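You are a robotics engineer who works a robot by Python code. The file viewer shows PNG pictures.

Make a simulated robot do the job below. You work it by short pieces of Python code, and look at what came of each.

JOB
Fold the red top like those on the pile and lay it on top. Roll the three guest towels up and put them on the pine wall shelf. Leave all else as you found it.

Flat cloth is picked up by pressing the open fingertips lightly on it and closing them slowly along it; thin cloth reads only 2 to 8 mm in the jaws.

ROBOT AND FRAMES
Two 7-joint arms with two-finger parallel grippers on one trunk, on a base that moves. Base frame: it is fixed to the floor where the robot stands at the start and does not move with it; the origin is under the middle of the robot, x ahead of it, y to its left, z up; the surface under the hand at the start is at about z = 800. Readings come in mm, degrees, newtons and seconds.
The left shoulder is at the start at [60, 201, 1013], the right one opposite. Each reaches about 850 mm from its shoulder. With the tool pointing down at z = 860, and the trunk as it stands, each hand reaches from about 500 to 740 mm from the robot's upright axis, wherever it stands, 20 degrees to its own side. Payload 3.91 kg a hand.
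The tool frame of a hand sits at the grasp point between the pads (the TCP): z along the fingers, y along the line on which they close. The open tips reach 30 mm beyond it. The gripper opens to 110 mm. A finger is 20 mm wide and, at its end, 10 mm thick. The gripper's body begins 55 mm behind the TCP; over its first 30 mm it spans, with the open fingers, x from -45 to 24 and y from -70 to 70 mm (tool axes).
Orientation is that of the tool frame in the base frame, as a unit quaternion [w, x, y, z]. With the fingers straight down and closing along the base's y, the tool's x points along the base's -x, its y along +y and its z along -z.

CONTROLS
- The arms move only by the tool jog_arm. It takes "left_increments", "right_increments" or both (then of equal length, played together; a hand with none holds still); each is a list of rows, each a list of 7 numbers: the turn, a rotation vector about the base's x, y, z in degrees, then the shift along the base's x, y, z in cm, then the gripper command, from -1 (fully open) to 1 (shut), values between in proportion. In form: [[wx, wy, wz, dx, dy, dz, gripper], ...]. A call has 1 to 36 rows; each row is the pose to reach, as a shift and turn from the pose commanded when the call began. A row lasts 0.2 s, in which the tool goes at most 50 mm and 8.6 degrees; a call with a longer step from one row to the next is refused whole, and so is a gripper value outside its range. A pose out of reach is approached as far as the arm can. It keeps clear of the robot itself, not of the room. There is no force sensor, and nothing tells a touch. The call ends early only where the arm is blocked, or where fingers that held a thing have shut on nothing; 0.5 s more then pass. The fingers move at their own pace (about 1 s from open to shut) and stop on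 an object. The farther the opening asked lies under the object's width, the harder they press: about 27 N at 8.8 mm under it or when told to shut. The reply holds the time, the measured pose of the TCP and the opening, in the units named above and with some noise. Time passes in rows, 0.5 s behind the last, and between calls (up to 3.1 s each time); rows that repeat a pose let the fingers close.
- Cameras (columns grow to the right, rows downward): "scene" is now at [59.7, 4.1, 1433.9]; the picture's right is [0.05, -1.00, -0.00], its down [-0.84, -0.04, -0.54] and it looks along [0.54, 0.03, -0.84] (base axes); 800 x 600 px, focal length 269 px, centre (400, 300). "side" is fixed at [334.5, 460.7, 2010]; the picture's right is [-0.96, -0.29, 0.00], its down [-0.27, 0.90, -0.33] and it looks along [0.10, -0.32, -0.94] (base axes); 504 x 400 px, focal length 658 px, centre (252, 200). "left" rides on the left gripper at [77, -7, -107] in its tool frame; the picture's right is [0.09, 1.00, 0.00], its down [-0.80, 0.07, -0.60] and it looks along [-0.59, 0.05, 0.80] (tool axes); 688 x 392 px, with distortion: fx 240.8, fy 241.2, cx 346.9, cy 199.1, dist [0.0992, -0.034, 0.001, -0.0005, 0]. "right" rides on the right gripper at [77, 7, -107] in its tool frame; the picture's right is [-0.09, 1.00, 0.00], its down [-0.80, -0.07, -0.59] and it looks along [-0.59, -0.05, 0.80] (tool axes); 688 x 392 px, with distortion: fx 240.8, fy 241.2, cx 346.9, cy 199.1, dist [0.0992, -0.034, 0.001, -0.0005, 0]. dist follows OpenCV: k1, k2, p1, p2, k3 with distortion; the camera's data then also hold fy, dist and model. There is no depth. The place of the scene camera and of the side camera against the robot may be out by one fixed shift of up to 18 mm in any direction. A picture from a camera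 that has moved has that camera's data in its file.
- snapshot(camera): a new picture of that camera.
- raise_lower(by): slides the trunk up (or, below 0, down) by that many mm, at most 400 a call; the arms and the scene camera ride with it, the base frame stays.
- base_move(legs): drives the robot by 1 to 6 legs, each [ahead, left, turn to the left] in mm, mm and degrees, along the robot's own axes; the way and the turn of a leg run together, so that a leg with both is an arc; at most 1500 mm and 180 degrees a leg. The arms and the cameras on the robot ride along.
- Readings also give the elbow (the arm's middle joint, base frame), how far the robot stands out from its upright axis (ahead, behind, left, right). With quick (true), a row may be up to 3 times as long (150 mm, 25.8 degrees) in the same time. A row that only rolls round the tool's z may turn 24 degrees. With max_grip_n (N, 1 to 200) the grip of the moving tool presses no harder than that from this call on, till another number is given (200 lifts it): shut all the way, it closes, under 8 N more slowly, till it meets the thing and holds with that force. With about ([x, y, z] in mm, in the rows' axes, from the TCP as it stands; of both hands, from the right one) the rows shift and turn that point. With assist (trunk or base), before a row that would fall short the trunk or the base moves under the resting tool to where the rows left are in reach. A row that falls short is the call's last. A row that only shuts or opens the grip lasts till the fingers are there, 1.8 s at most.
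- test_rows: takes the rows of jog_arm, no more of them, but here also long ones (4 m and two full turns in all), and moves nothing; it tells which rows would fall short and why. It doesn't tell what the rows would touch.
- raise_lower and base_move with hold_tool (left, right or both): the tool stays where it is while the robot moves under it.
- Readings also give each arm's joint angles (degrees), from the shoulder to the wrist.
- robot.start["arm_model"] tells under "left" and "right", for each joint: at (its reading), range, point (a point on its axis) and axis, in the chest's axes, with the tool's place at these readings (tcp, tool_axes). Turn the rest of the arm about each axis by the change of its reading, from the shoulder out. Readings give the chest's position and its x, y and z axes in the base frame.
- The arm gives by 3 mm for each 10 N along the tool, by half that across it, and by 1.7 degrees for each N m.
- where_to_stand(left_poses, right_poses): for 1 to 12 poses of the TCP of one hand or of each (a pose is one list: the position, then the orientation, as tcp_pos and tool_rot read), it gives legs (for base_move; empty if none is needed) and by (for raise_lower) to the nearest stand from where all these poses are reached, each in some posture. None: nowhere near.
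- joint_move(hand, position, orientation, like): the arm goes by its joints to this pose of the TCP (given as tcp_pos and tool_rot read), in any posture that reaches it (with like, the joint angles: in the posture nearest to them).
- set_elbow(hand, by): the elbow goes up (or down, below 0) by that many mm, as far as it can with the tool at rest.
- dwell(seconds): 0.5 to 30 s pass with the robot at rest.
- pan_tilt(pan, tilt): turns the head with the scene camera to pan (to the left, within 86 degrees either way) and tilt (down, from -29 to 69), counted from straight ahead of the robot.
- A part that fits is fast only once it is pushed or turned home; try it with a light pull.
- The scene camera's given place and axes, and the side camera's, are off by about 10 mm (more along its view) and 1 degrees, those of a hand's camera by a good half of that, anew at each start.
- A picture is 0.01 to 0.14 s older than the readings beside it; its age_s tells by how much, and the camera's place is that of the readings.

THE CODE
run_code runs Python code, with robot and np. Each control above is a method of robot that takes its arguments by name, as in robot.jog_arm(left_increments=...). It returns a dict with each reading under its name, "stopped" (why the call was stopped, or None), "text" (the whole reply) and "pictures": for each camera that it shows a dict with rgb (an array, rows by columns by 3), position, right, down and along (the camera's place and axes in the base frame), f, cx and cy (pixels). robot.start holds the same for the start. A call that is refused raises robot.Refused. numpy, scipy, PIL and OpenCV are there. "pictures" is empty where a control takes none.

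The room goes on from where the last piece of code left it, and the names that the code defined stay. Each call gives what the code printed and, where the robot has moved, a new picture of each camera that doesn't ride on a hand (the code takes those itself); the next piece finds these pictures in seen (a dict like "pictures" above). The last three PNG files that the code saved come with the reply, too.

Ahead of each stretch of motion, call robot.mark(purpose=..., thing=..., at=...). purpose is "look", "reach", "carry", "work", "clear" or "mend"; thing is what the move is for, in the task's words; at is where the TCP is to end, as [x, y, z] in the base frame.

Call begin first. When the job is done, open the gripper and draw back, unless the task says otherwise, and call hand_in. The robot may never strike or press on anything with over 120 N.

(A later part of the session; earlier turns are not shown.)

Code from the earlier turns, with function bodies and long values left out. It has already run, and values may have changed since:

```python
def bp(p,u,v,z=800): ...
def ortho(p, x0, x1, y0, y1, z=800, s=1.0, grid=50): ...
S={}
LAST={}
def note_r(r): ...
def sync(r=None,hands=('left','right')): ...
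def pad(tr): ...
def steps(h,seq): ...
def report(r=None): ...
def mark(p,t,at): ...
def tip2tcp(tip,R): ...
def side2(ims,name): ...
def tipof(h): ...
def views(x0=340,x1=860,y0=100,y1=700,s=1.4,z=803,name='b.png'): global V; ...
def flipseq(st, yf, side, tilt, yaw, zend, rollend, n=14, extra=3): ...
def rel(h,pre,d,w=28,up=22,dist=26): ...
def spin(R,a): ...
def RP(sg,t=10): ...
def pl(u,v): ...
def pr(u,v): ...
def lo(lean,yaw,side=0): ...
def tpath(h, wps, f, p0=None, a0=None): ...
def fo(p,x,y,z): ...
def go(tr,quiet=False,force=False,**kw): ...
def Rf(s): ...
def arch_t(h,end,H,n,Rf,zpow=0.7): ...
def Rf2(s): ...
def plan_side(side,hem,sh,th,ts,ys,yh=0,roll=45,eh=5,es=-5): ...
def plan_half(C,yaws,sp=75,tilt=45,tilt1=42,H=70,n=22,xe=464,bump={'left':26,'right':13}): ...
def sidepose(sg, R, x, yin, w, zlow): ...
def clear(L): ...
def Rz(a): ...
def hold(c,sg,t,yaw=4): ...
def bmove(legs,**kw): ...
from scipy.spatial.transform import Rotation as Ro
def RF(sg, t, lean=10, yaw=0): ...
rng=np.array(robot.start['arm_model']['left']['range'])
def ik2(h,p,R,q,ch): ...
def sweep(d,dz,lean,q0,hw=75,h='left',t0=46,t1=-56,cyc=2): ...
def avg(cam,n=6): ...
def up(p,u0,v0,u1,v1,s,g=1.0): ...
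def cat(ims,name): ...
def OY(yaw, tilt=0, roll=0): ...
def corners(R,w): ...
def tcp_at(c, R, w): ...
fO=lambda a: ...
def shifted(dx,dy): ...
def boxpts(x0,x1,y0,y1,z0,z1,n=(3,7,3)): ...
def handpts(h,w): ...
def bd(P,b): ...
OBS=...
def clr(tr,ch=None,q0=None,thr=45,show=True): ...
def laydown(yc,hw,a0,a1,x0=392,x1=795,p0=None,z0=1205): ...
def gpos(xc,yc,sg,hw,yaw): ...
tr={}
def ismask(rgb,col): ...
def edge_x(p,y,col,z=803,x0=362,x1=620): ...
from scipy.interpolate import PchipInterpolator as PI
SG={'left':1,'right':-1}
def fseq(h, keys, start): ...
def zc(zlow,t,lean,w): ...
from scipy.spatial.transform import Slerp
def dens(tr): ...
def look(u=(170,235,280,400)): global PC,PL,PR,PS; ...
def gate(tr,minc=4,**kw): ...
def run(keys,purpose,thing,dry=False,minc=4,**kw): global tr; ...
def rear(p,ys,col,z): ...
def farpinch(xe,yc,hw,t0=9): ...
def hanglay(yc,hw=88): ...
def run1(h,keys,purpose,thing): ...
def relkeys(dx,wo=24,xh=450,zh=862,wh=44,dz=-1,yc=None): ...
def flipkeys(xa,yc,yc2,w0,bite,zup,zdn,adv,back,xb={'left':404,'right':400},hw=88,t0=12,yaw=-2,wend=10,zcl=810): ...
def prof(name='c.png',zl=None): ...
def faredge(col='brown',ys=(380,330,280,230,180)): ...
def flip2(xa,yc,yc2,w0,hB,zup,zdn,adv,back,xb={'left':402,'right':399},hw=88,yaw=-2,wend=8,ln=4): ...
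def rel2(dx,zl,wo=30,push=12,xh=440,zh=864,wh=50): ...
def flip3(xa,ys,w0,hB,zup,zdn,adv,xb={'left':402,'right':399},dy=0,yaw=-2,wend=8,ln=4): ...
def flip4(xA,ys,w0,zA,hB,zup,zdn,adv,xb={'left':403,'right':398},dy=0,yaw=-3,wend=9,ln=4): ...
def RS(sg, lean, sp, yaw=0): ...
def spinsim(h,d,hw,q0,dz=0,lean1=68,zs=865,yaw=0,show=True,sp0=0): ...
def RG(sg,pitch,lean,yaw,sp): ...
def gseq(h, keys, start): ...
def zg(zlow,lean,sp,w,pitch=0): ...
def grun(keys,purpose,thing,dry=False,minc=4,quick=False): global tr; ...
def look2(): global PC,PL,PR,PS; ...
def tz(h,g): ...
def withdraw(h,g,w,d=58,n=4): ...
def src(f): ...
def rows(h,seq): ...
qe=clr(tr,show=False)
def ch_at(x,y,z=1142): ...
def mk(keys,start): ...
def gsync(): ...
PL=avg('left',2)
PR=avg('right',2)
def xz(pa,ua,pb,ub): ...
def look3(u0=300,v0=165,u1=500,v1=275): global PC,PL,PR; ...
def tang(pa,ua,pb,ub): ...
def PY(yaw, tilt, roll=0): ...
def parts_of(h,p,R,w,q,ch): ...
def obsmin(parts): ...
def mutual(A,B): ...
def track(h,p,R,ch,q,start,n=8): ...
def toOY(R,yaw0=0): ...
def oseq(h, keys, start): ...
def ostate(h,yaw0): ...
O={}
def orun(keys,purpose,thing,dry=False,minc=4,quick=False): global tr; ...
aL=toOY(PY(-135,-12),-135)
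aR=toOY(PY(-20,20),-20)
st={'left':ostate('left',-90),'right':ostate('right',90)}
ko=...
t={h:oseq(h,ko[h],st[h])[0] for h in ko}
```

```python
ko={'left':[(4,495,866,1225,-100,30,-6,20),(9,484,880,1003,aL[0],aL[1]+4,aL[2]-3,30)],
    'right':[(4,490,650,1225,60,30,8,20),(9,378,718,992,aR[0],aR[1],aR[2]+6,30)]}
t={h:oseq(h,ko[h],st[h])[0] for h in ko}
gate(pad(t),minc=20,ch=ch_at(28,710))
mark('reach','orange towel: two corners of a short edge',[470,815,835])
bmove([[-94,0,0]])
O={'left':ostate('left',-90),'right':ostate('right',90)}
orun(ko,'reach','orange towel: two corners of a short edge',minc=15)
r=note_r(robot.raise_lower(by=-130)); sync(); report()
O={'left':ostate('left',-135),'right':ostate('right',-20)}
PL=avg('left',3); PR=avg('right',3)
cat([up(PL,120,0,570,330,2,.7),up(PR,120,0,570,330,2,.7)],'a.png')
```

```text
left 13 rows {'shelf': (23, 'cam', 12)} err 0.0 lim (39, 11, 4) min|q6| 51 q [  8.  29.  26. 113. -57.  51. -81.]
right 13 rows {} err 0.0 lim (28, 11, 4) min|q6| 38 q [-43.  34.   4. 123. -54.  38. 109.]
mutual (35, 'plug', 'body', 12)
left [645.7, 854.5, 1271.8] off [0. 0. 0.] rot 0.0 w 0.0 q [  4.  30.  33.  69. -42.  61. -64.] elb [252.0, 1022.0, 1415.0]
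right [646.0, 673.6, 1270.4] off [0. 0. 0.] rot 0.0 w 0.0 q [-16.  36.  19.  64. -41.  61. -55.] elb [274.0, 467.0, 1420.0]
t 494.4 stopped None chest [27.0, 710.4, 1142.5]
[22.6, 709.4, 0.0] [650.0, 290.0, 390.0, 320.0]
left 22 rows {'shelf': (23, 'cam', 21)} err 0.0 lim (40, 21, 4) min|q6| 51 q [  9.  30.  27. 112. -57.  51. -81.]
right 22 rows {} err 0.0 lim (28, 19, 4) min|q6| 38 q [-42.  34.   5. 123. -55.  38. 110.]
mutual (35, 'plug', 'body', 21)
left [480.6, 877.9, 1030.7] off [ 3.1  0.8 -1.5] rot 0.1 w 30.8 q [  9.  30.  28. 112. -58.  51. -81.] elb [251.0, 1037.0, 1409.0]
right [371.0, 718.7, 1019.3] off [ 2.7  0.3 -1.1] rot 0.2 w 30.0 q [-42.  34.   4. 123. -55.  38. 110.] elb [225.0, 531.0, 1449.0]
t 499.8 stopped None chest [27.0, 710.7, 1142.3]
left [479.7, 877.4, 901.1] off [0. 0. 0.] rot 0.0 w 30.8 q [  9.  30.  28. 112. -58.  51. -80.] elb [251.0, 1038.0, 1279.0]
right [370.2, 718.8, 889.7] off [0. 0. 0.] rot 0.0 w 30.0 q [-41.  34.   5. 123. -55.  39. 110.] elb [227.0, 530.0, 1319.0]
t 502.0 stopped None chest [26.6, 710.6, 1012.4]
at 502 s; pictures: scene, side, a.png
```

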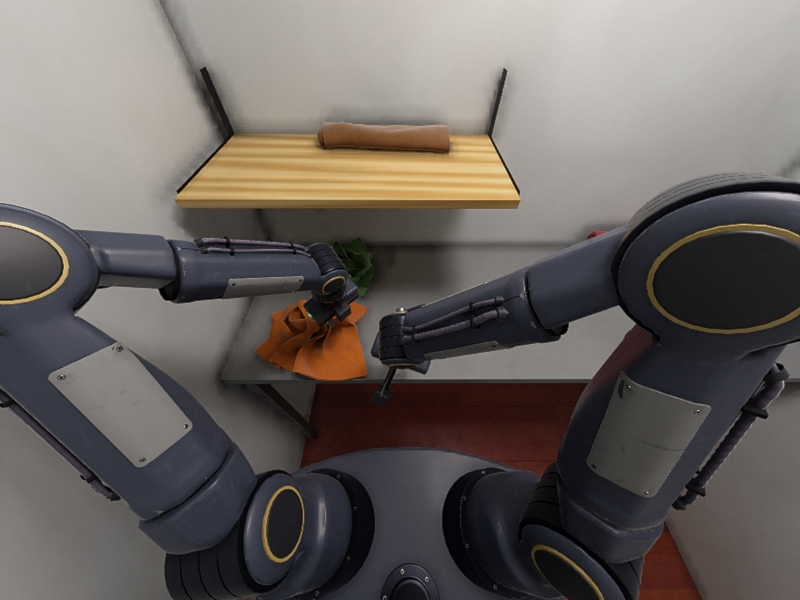

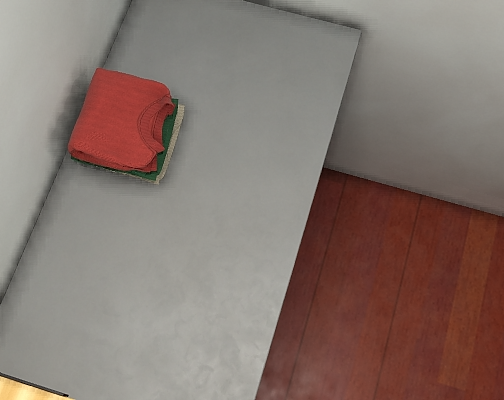

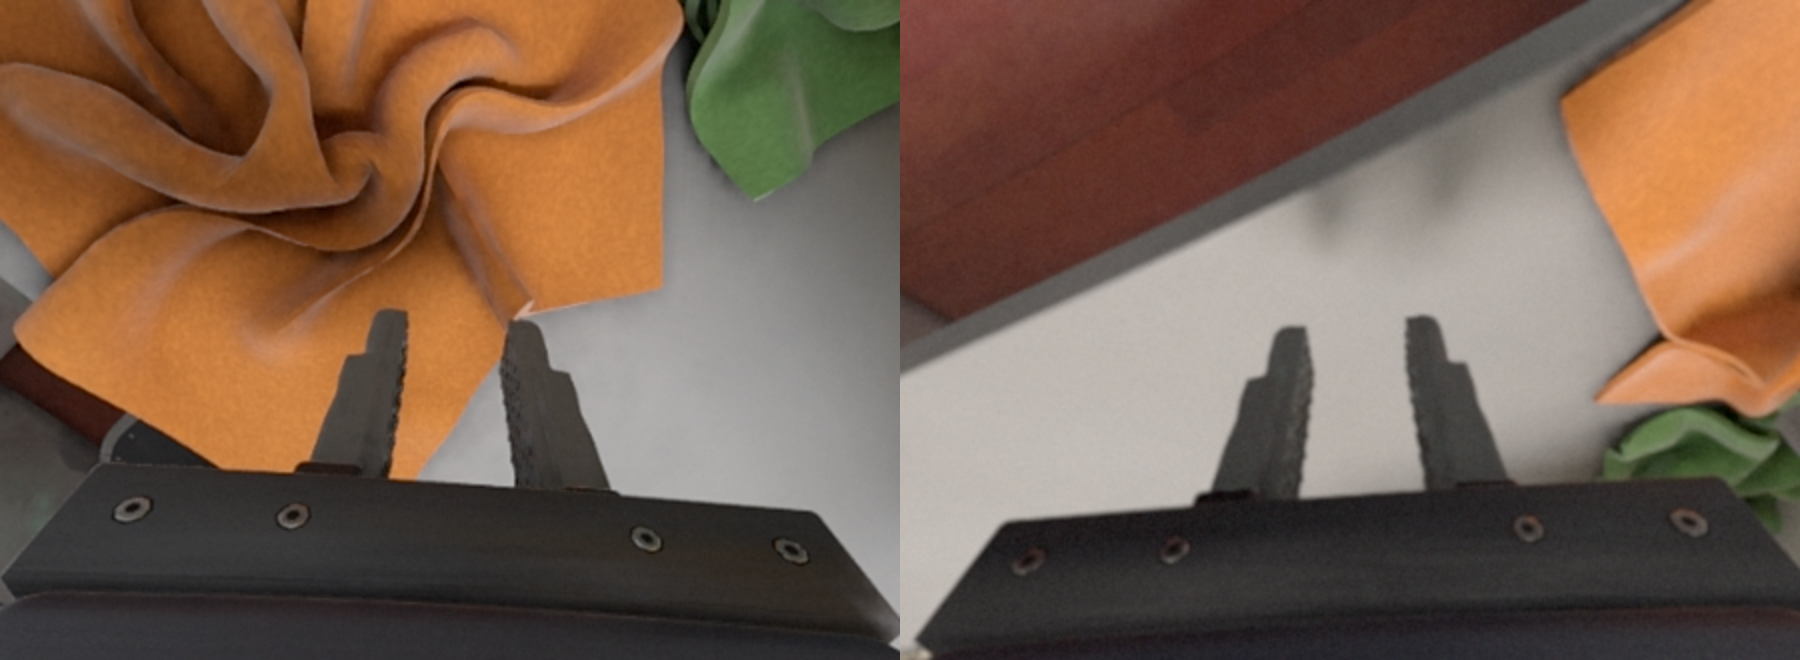

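```python
B=bp(PL,120+662/2,287/2,804); A=bp(PR,120+(1562-900)/2,100/2,804); print('A',A,'B',B,'B by right',bp(PR,120+(1597-900)/2,402/2,804))
print('B edges',bp(PL,120+662/2,150/2,804),bp(PL,120+560/2,307/2,804),'A edges',bp(PR,120+(1680-900)/2,10/2,804),bp(PR,120+(1625-900)/2,270/2,804))
side2([ortho(PL,470,700,760,940,z=804,s=4,grid=25),ortho(PR,330,560,740,920,z=804,s=4,grid=25)],'a.png')
PLg=PL
```

```text
A [371.18053579 803.1811347  804.        ] B [565.52617622 811.9347406  804.        ] B by right [573.33667495 813.63140376 804.        ]
B edges [593.25498988 861.42861277 804.        ] [524.58702107 837.05418477 804.        ] A edges [362.13903653 835.73987582 804.        ] [460.95851974 825.941539   804.        ]
at 502 s; pictures: a.png
```

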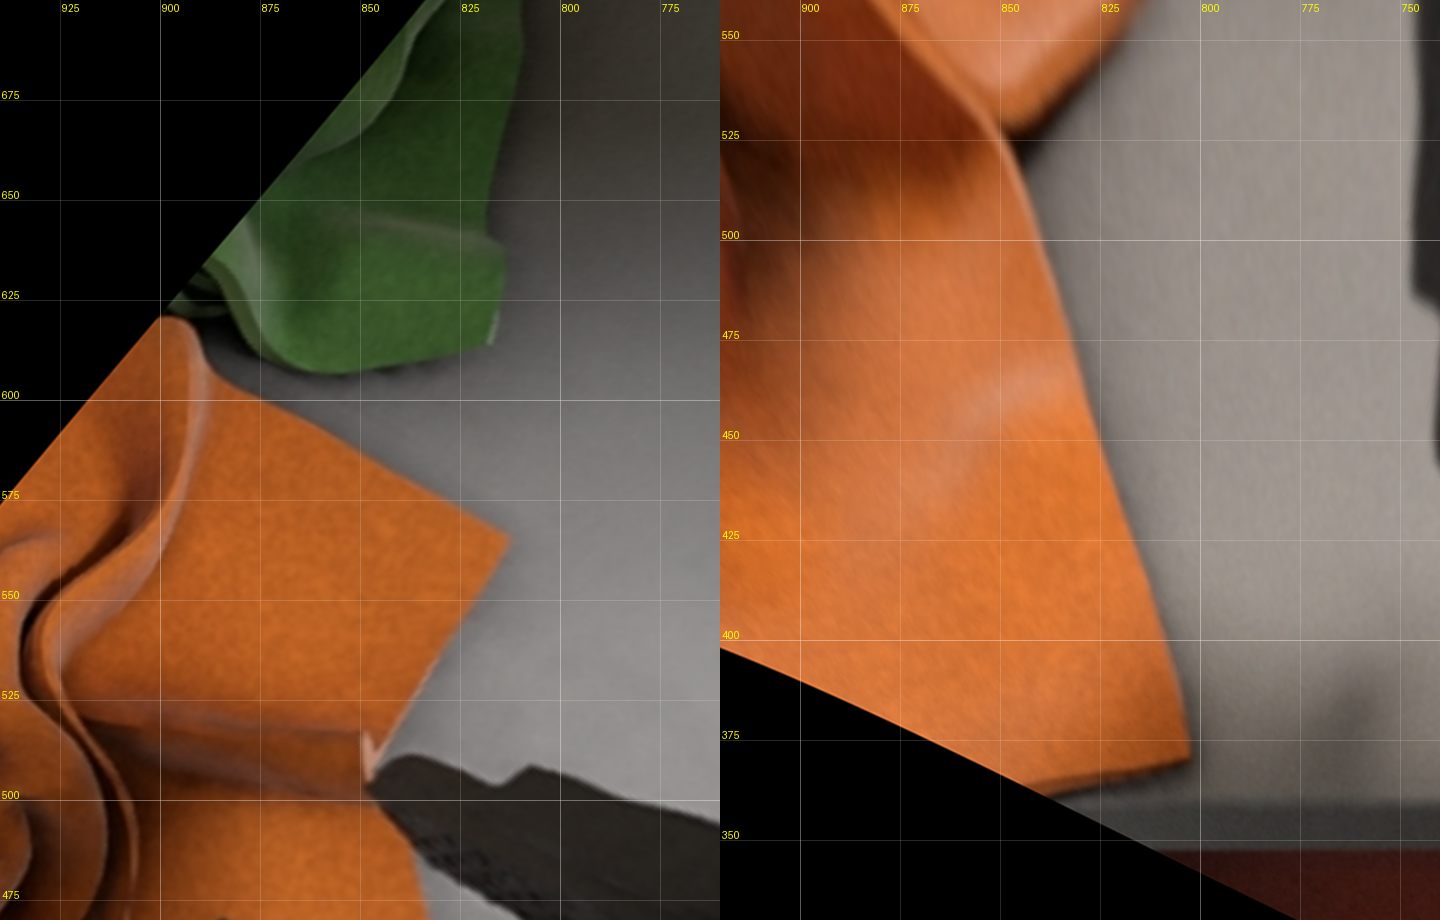

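```python
def pinch_keys(h,c,yaw,tilt,w,dirn,shift,zlow=799.4,pre=None,n0=5):
    R=PY(yaw,tilt); a=toOY(R,yaw); zt=tcp_at([0,0,zlow],R,w)[2]+R.apply([0,0,30.])[2]
    c=np.array(c,float); d=np.array(dirn,float); e=c+d*shift
    ks=[] if pre is None else list(pre)
    ks+=[(n0,*c,zt+22,*a,w),(3,*c,zt,*a,w),(4,*(c+d*shift*.75),zt,*a,13),(1,*e,zt,*a,0),(2,*e,zt,*a,0)]
    return ks
kp={'left':pinch_keys('left',[565.0,835.5],-135,-9,34,[-.707,.707],6),
    'right':pinch_keys('right',[389.5,819],-5,15,34,[.087,.996],6)}
orun(kp,'reach','orange towel: two corners of a short edge',dry=True,minc=15)
```

```text
left 15 rows {'shelf': (10, 'wrist', 2)} err 0.0 lim (47, 0, 4) min|q6| 55 q [  4.  52.  25.  90. -59.  58. -84.]
right 15 rows {} err 0.0 lim (35, 0, 4) min|q6| 41 q [-44.  55.  10. 103. -54.  43.  99.]
mutual (18, 'plug', 'body', 0)
Traceback (most recent call last):
  File "code180", line 9, in <module>
    orun(kp,'reach','orange towel: two corners of a short edge',dry=True,minc=15)
    ~~~~^^^^^^^^^^^^^^^^^^^^^^^^^^^^^^^^^^^^^^^^^^^^^^^^^^^^^^^^^^^^^^^^^^^^^^^^^
  File "code176", line 21, in orun
    gate(tr,minc)
    ~~~~^^^^^^^^^
  File "code113", line 11, in gate
    if (v and min(v)<minc) or max(e)>4: raise RuntimeError('clearance or reach too small; not run')
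                                        ^^^^^^^^^^^^^^^^^^^^^^^^^^^^^^^^^^^^^^^^^^^^^^^^^^^^^^^^^^^
RuntimeError: clearance or reach too small; not run
at 502 s; pictures: none, as the robot has not moved
```

```python
aLp=toOY(PY(-135,-13),-135); aRp=toOY(PY(-12,18),-12)
kp={'left':pinch_keys('left',[565.0,835.5],-135,-10,34,[-.707,.707],6,pre=[(3,528,858,846,*aLp,34)],n0=3),
    'right':pinch_keys('right',[389.5,819],-5,15,34,[.087,.996],6,pre=[(3,378,752,846,*aRp,34)],n0=3)}
orun(kp,'reach','orange towel: two corners of a short edge',minc=15)
PL=avg('left',2); PR=avg('right',2)
cat([up(PL,220,30,470,260,3,.7),up(PR,220,30,470,260,3,.7)],'a.png')
```

```text
left 16 rows {'shelf': (15, 'wrist', 4)} err 0.0 lim (44, 0, 4) min|q6| 55 q [  3.  52.  24.  90. -60.  58. -83.]
right 16 rows {} err 0.0 lim (31, 0, 4) min|q6| 41 q [-44.  55.  10. 103. -54.  43.  99.]
mutual (23, 'plug', 'body', 1)
left [558.5, 834.9, 833.9] off [ 1.4 -1.2  3.4] rot 0.2 w 4.2 q [  3.  51.  24.  90. -59.  58. -83.] elb [348.0, 997.0, 1206.0]
right [382.6, 826.1, 833.9] off [0.3 0.4 3.2] rot 0.4 w 4.2 q [-44.  55.   9. 104. -53.  42.  99.] elb [282.0, 623.0, 1263.0]
t 506.3 stopped None chest [26.4, 710.4, 1012.4]
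at 506 s; pictures: scene, side, a.png
```

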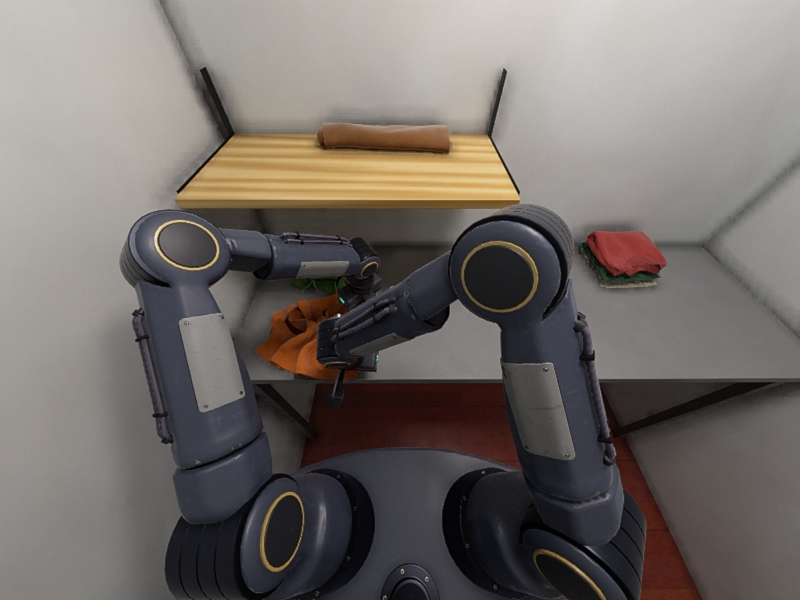

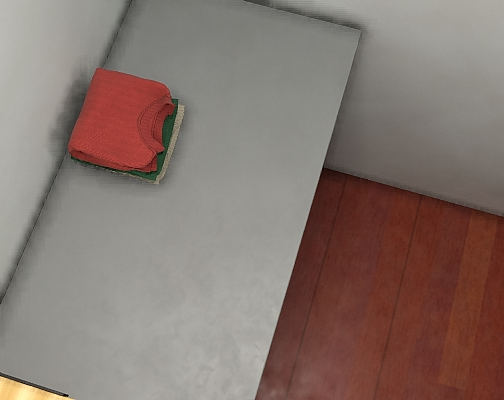

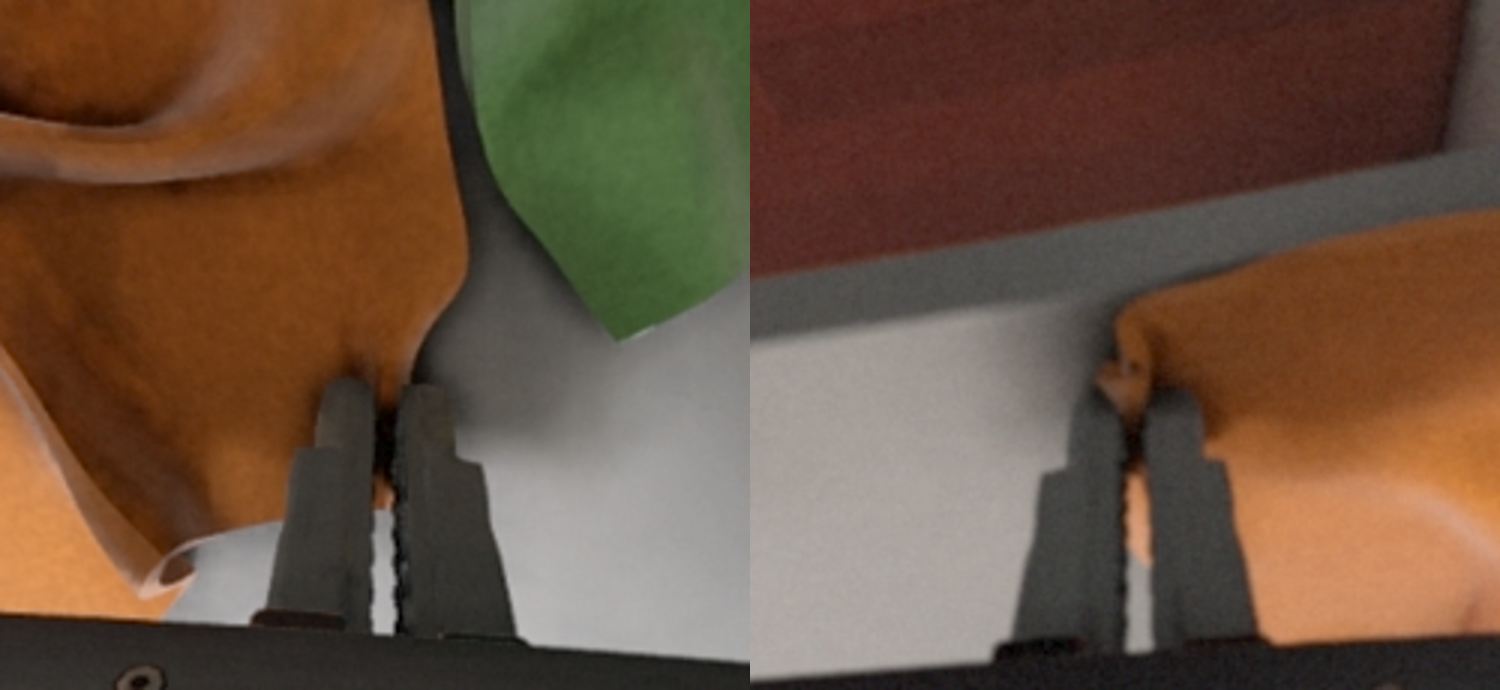

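```python
kl={'left':[(4,512,836,846,-122,14,4,0),(6,468,830,1000,-75,28,-8,0),(7,450,825,1222,-28,56,-10,0)],
    'right':[(4,388,725,850,0,16,4,0),(6,420,622,1000,10,30,8,0),(7,450,595,1222,20,56,8,0)]}
orun(kl,'carry','orange towel: lift to hang it smooth',minc=15)
PL=avg('left',2); PR=avg('right',2); PC=avg('scene',3)
cat([up(PC,290,130,510,380,4,.7)],'a.png'); cat([up(PL,100,0,600,300,2,.7).resize((900,540)),up(PR,100,0,600,300,2,.7).resize((900,540))],'b.png')
```

```text
left 20 rows {} err 0.0 lim (35, 12, 4) min|q6| 40 q [  5. -17.  36. 108. -29.  42.   4.]
right 20 rows {} err 0.0 lim (25, 10, 4) min|q6| 34 q [-22. -13.  18. 108. -44.  49.  25.]
mutual (16, 'plug', 'body', 4)
left [425.0, 829.7, 1238.4] off [-0.5 -0.5 -0.1] rot 0.2 w 4.2 q [  6. -18.  37. 108. -28.  42.   3.] elb [-16.0, 1012.0, 1319.0]
right [425.2, 590.0, 1238.3] off [-0.2 -0.8 -0.3] rot 0.3 w 3.8 q [-20. -13.  19. 108. -43.  49.  24.] elb [11.0, 371.0, 1312.0]
t 510.8 stopped None chest [25.6, 710.0, 1012.2]
at 511 s; pictures: scene, side, a.png, b.png
```

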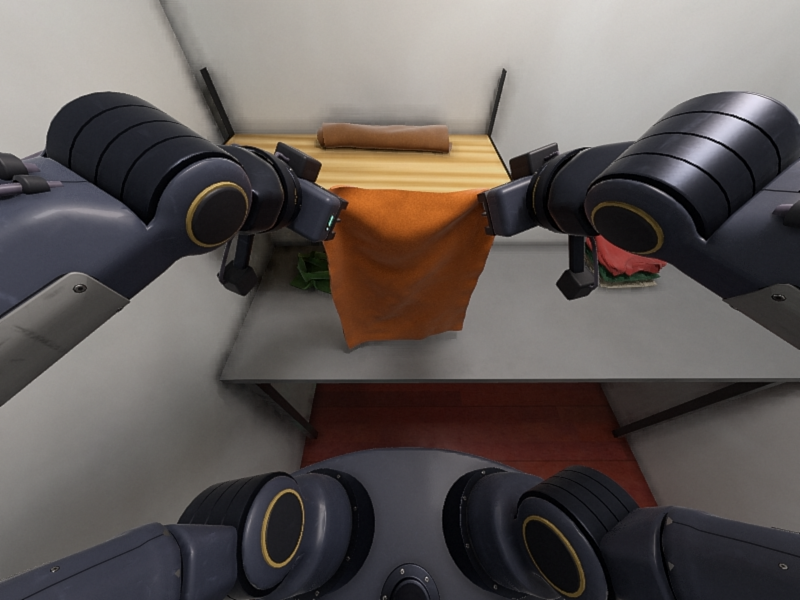

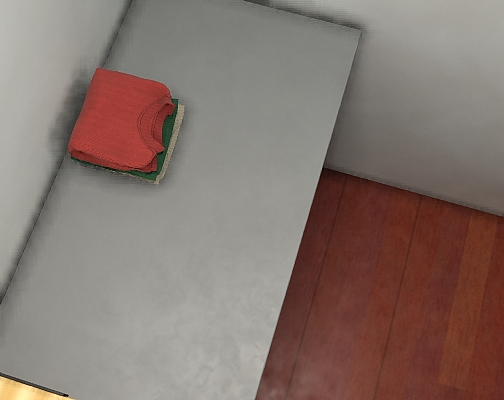

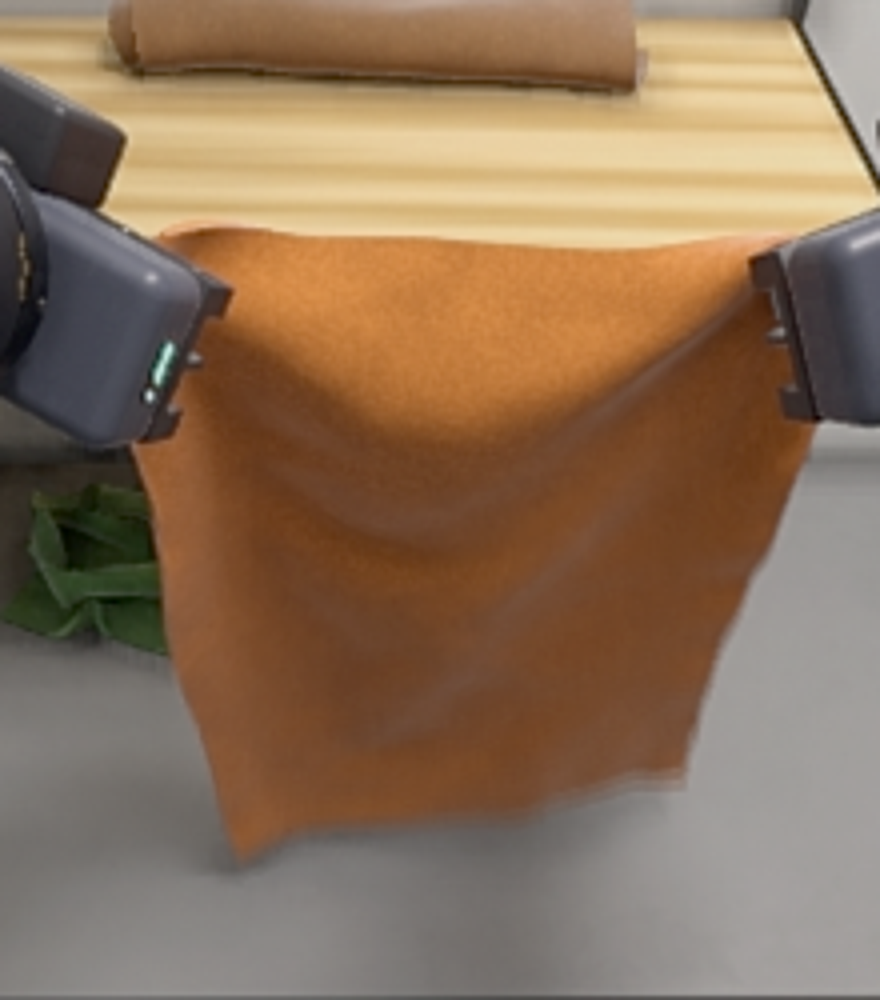

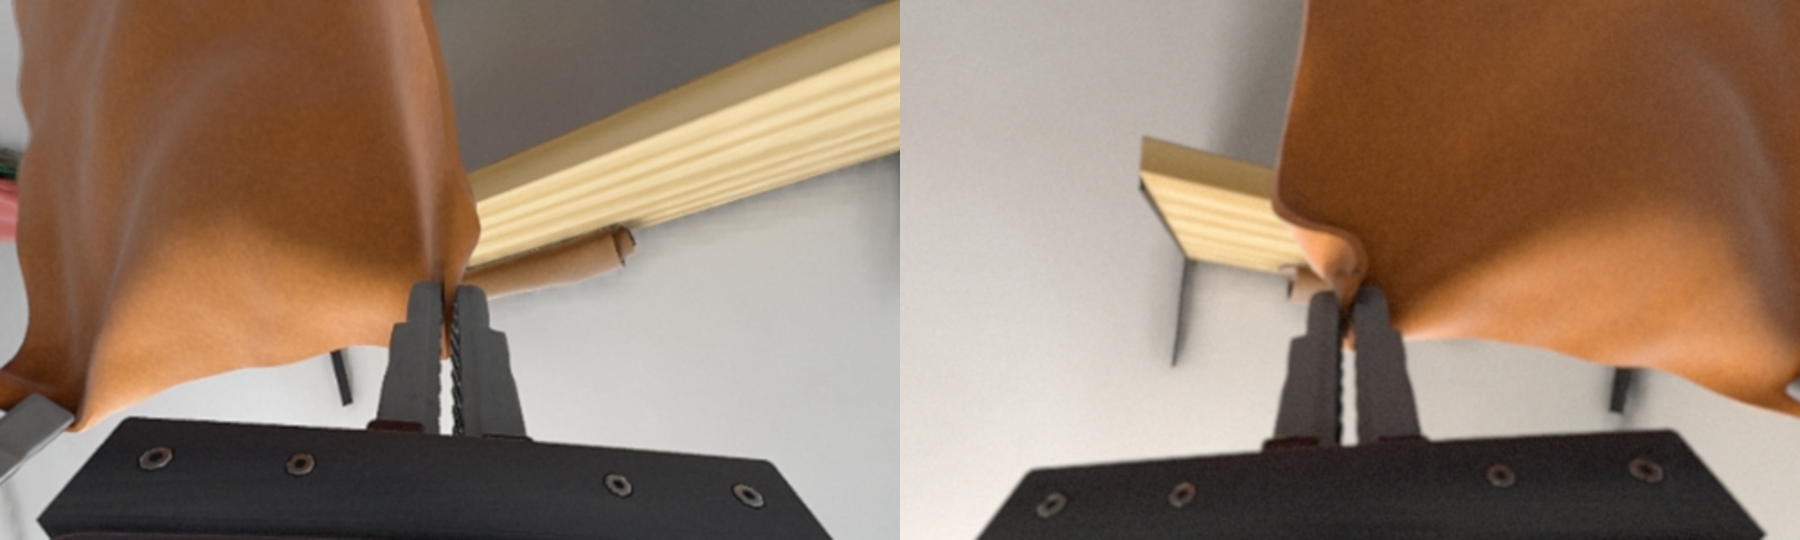

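```python
print(bp(PC,350.8,344.5,803),bp(PC,461,328,803))
mark('carry','orange towel: to the free part of the table',[425,300,1238]); bmove([[0,-410,0]])
O={'left':ostate('left',-28),'right':ostate('right',20)}; print(O)
yc=298; hw=125
def laykeys(yc,hw,x0=395,x1=797,z0=1205):
    a1={'left':[-25,46,8],'right':[20,46,-14]}; out={}
    for h,sg in SG.items():
        A=np.array(O[h][3:6]); Bq=np.array(a1[h],float); mix=lambda u:A+(Bq-A)*u; y=yc+sg*hw
        out[h]=[(3,x0,y,z0,*mix(.3),0),(2,x0+38,y,z0-44,*mix(.5),0),(11,x1-62,y,872,*mix(.95),0),(3,x1,y,816,*Bq,0)]
    return out
orun(laykeys(yc,hw),'work','orange towel: lay it out flat',minc=10)
views(340,860,110,500,1.8,803,'a.png')
PL=avg('left',2); PR=avg('right',2); cat([up(PL,200,30,500,260,3,.7),up(PR,190,30,490,260,3,.7)],'b.png')
```

```text
[451.15543686 852.02174096 803.        ] [501.91696451 553.62404797 803.        ]
left [425.5, 425.2, 1238.3] off [0. 0. 0.] rot 0.0 w 4.2 q [  6. -17.  36. 108. -27.  42.   3.] elb [-16.0, 607.0, 1319.0]
right [426.0, 186.1, 1238.2] off [0. 0. 0.] rot 0.0 w 3.8 q [-20. -13.  20. 108. -43.  49.  24.] elb [14.0, -34.0, 1313.0]
t 513.9 stopped None chest [26.0, 304.7, 1012.3]
[25.9, 303.9, 0.5] [430.0, 290.0, 370.0, 420.0]
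{'left': [np.float64(450.00933761628266), np.float64(419.9783353701344), np.float64(1221.8067714469155), np.float64(-27.65305926450819), np.float64(56.061949285837144), np.float64(-10.023698165261193), 0.0], 'right': [np.float64(450.61255040413266), np.float64(190.3547585299686), np.float64(1221.58315937202), np.float64(19.887547575157), np.float64(55.975262264427734), np.float64(8.153481418426882), 0.0]}
left 19 rows {'table': (27, 'cam', 18)} err 0.0 lim (36, 6, 4) min|q6| 44 q [   5.   72.   32.   61. -108.   45.   47.]
right 19 rows {'pile': (15, 'body', 18), 'table': (24, 'cam', 18)} err 0.0 lim (36, 6, 4) min|q6| 41 q [ -6.  70.  11.  60. -94.  41.  57.]
mutual (36, 'wrist', 'wrist', 18)
left [775.6, 415.9, 837.8] off [-0.  -2.9  1.2] rot 0.9 w 4.6 q [   8.   73.   38.   63. -112.   48.   47.] elb [405.0, 582.0, 1090.0]
right [775.7, 184.1, 837.2] off [-0.4  3.8  1. ] rot 0.6 w 4.2 q [ -6.  69.  11.  62. -95.  41.  58.] elb [400.0, 92.0, 1137.0]
t 518.4 stopped None chest [28.6, 305.0, 1012.7]
at 518 s; pictures: scene, side, a.png, b.png
```

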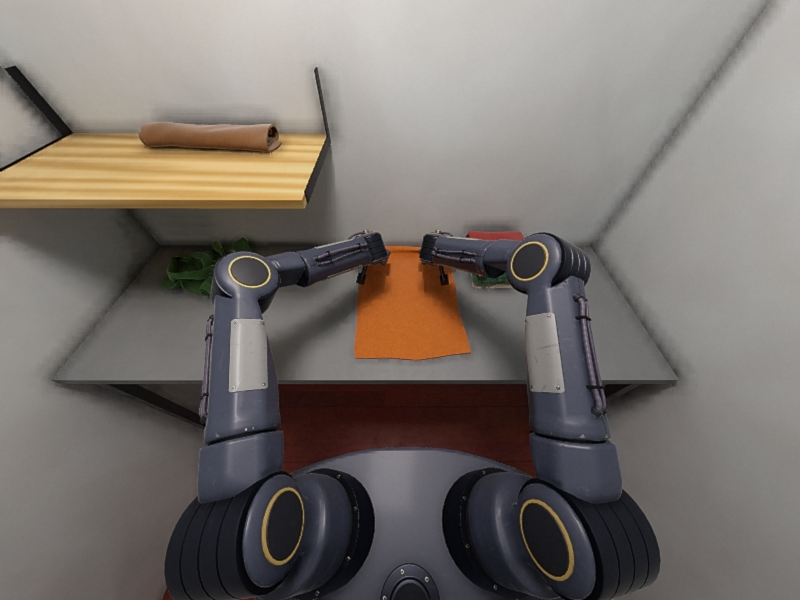

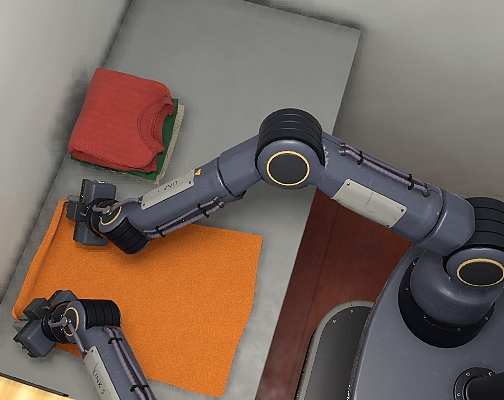

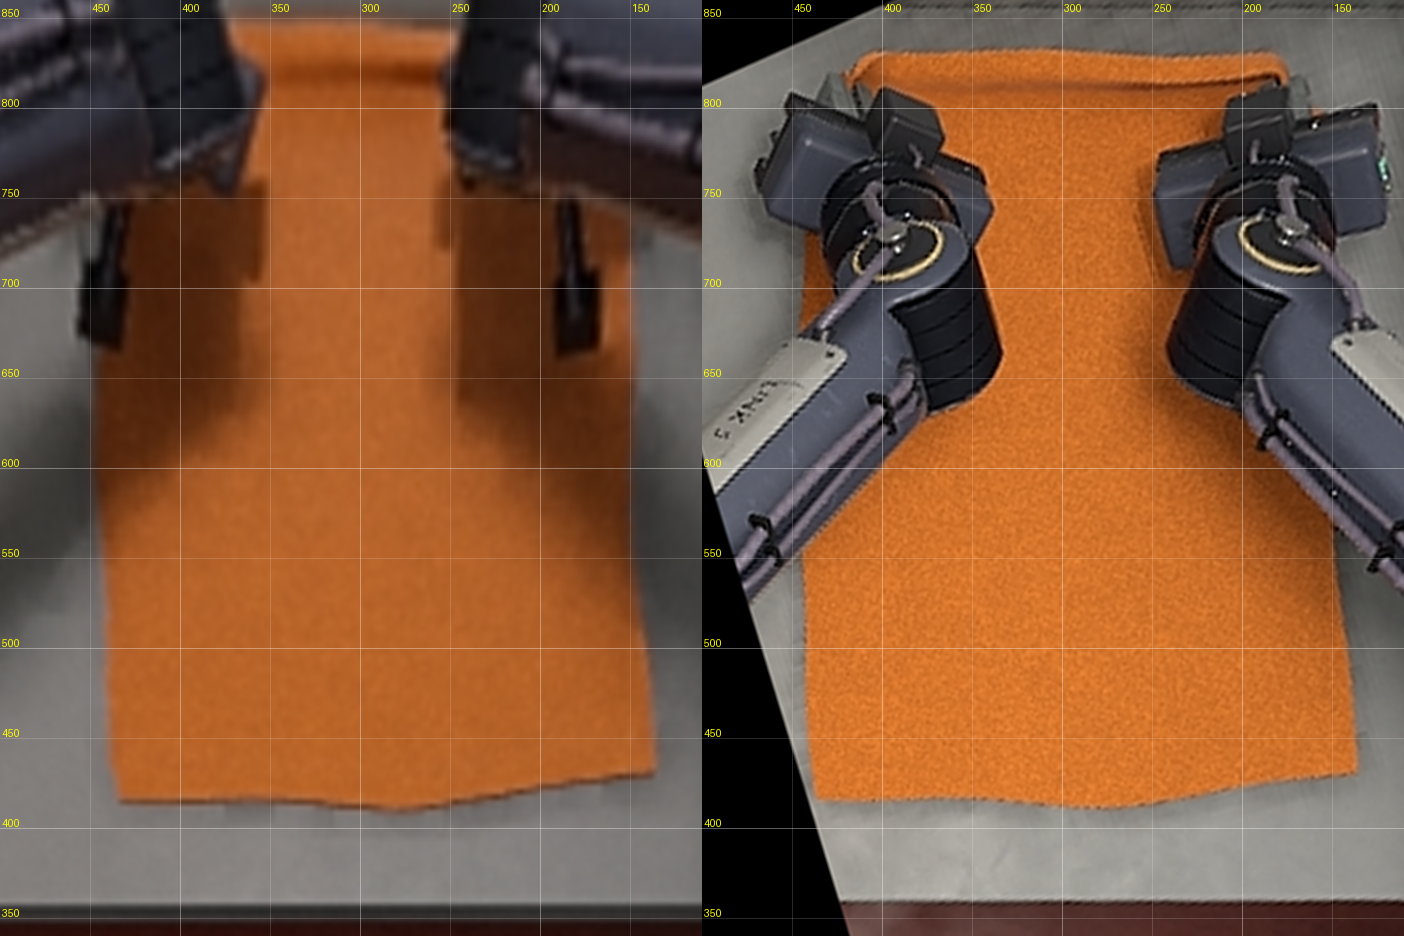

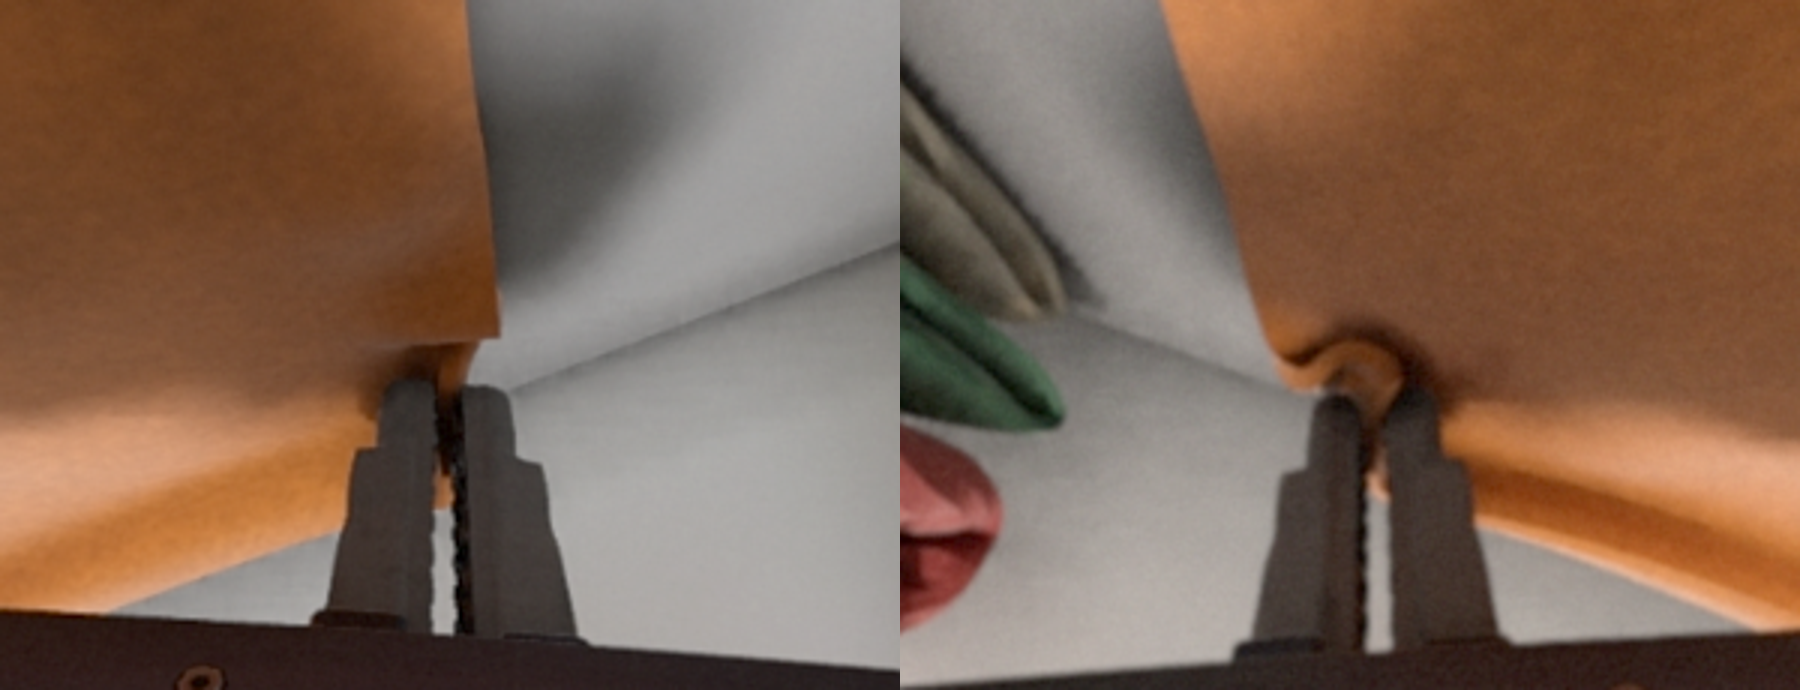

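```python
def backkeys(fw,xh,yh):
    out={}
    for h,sg in SG.items():
        o=O[h]; x,y,z=o[:3]; a=o[3:6]; f=fw[h]
        out[h]=[(2,x+f*.7,y-2*sg,z+5,*a,0),(3,x+f,y+6*sg,z+9,*a,32),(2,x+f-6,y+(8 if sg>0 else -2),z+45,*a,32),
                (5,630,298+sg*112,905,-45*sg,30,-2*sg,34),(4,490,298+sg*118,880,-76*sg,12,-14*sg,34),(5,xh[h],yh[h],842,-90*sg,0,-48*sg,34)]
    return out
kb=backkeys({'left':22,'right':10},{'left':428,'right':440},{'left':412,'right':166})
orun(kb,'clear','orange towel',dry=True,minc=10)
qe=clr(tr,show=False)
# spindle ranges from there
for lean,zs in ((66,852),(72,864),(78,878)):
    st={h:[kb[h][-1][1],kb[h][-1][2],810,0,48,0,0,0] for h in SG}
    ks={h:[(3,440,st[h][1],zs-10,0,lean-6,0,22,0),(8,448,st[h][1],zs,0,lean,0,150,0),(7,460,st[h][1],zs,0,lean,0,268,0),(2,466,st[h][1],zs-8,0,lean-4,4*SG[h],300,0),(4,455,st[h][1],824,0,54,20*SG[h],312,0)] for h in SG}
    print(lean); clr(mk(ks,st),q0=qe,thr=40)
```

```text
left 26 rows {'shelf': (7, 'fore', 8), 'table': (29, 'cam', 0)} err 0.0 lim (36, 22, 4) min|q6| 48 q [ 65.  71.  79. 115. -53.  54. -56.]
right 26 rows {'pile': (17, 'body', 3), 'table': (27, 'cam', 0)} err 0.0 lim (38, 22, 4) min|q6| 41 q [ 65.  58.  68. 111. -33.  49. -75.]
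mutual (32, 'wrist', 'wrist', 1)
Traceback (most recent call last):
  File "code184", line 9, in <module>
    orun(kb,'clear','orange towel',dry=True,minc=10)
    ~~~~^^^^^^^^^^^^^^^^^^^^^^^^^^^^^^^^^^^^^^^^^^^^
  File "code176", line 21, in orun
    gate(tr,minc)
    ~~~~^^^^^^^^^
  File "code113", line 11, in gate
    if (v and min(v)<minc) or max(e)>4: raise RuntimeError('clearance or reach too small; not run')
                                        ^^^^^^^^^^^^^^^^^^^^^^^^^^^^^^^^^^^^^^^^^^^^^^^^^^^^^^^^^^^
RuntimeError: clearance or reach too small; not run
at 518 s; pictures: none, as the robot has not moved
```

```python
def backkeys(fw):
    out={}
    for h,sg in SG.items():
        o=O[h]; x,y,z=o[:3]; a=o[3:6]; f=fw[h]
        out[h]=[(2,x+f*.7,y-2*sg,z+5,*a,0),(3,x+f,y+6*sg,z+9,*a,32),(2,x+f-8,y+(6 if sg>0 else -2),z+38,*a,32),
                (4,650,298+sg*116,866,-38*sg,44,3*sg,34),(4,510,298+sg*118,866,-66*sg,22,-6*sg,34),(3,450,298+sg*120,862,-88*sg,6,-14*sg,34)]
    return out
kb=backkeys({'left':22,'right':10})
orun(kb,'clear','orange towel',dry=True,minc=10)
```

```text
left 25 rows {'table': (29, 'cam', 0)} err 0.0 lim (36, 20, 4) min|q6| 48 q [ 38.  45.  65. 115. -61.  57. -31.]
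right 25 rows {'pile': (17, 'body', 3), 'table': (27, 'cam', 0)} err 0.0 lim (36, 23, 4) min|q6| 30 q [ 28.  32.  44. 116. -44.  44. -46.]
mutual (32, 'wrist', 'wrist', 1)
[array([51. , 10.5]), array([46.9, 10.2])]
at 518 s; pictures: none, as the robot has not moved
```

```python
orun(kb,'clear','orange towel',minc=10)
views(340,860,110,500,1.8,803,'a.png')
PL=avg('left',2); PR=avg('right',2); cat([up(PL,120,0,570,300,2,.7),up(PR,120,0,570,300,2,.7)],'b.png')
```

```text
left 25 rows {'table': (29, 'cam', 0)} err 0.0 lim (36, 20, 4) min|q6| 48 q [ 38.  45.  65. 115. -61.  57. -31.]
right 25 rows {'pile': (17, 'body', 3), 'table': (27, 'cam', 0)} err 0.0 lim (36, 23, 4) min|q6| 30 q [ 28.  32.  44. 116. -44.  44. -46.]
mutual (32, 'wrist', 'wrist', 1)
left [446.9, 425.2, 890.9] off [-0.1 -0.1 -0. ] rot 0.5 w 32.3 q [ 37.  43.  63. 115. -59.  55. -32.] elb [269.0, 723.0, 1196.0]
right [446.9, 171.3, 890.6] off [-0.1  0.6 -0.3] rot 0.3 w 31.9 q [ 26.  31.  41. 116. -41.  43. -49.] elb [242.0, -66.0, 1260.0]
t 523.8 stopped None chest [27.4, 304.9, 1012.3]
at 524 s; pictures: scene, side, a.png, b.png
```

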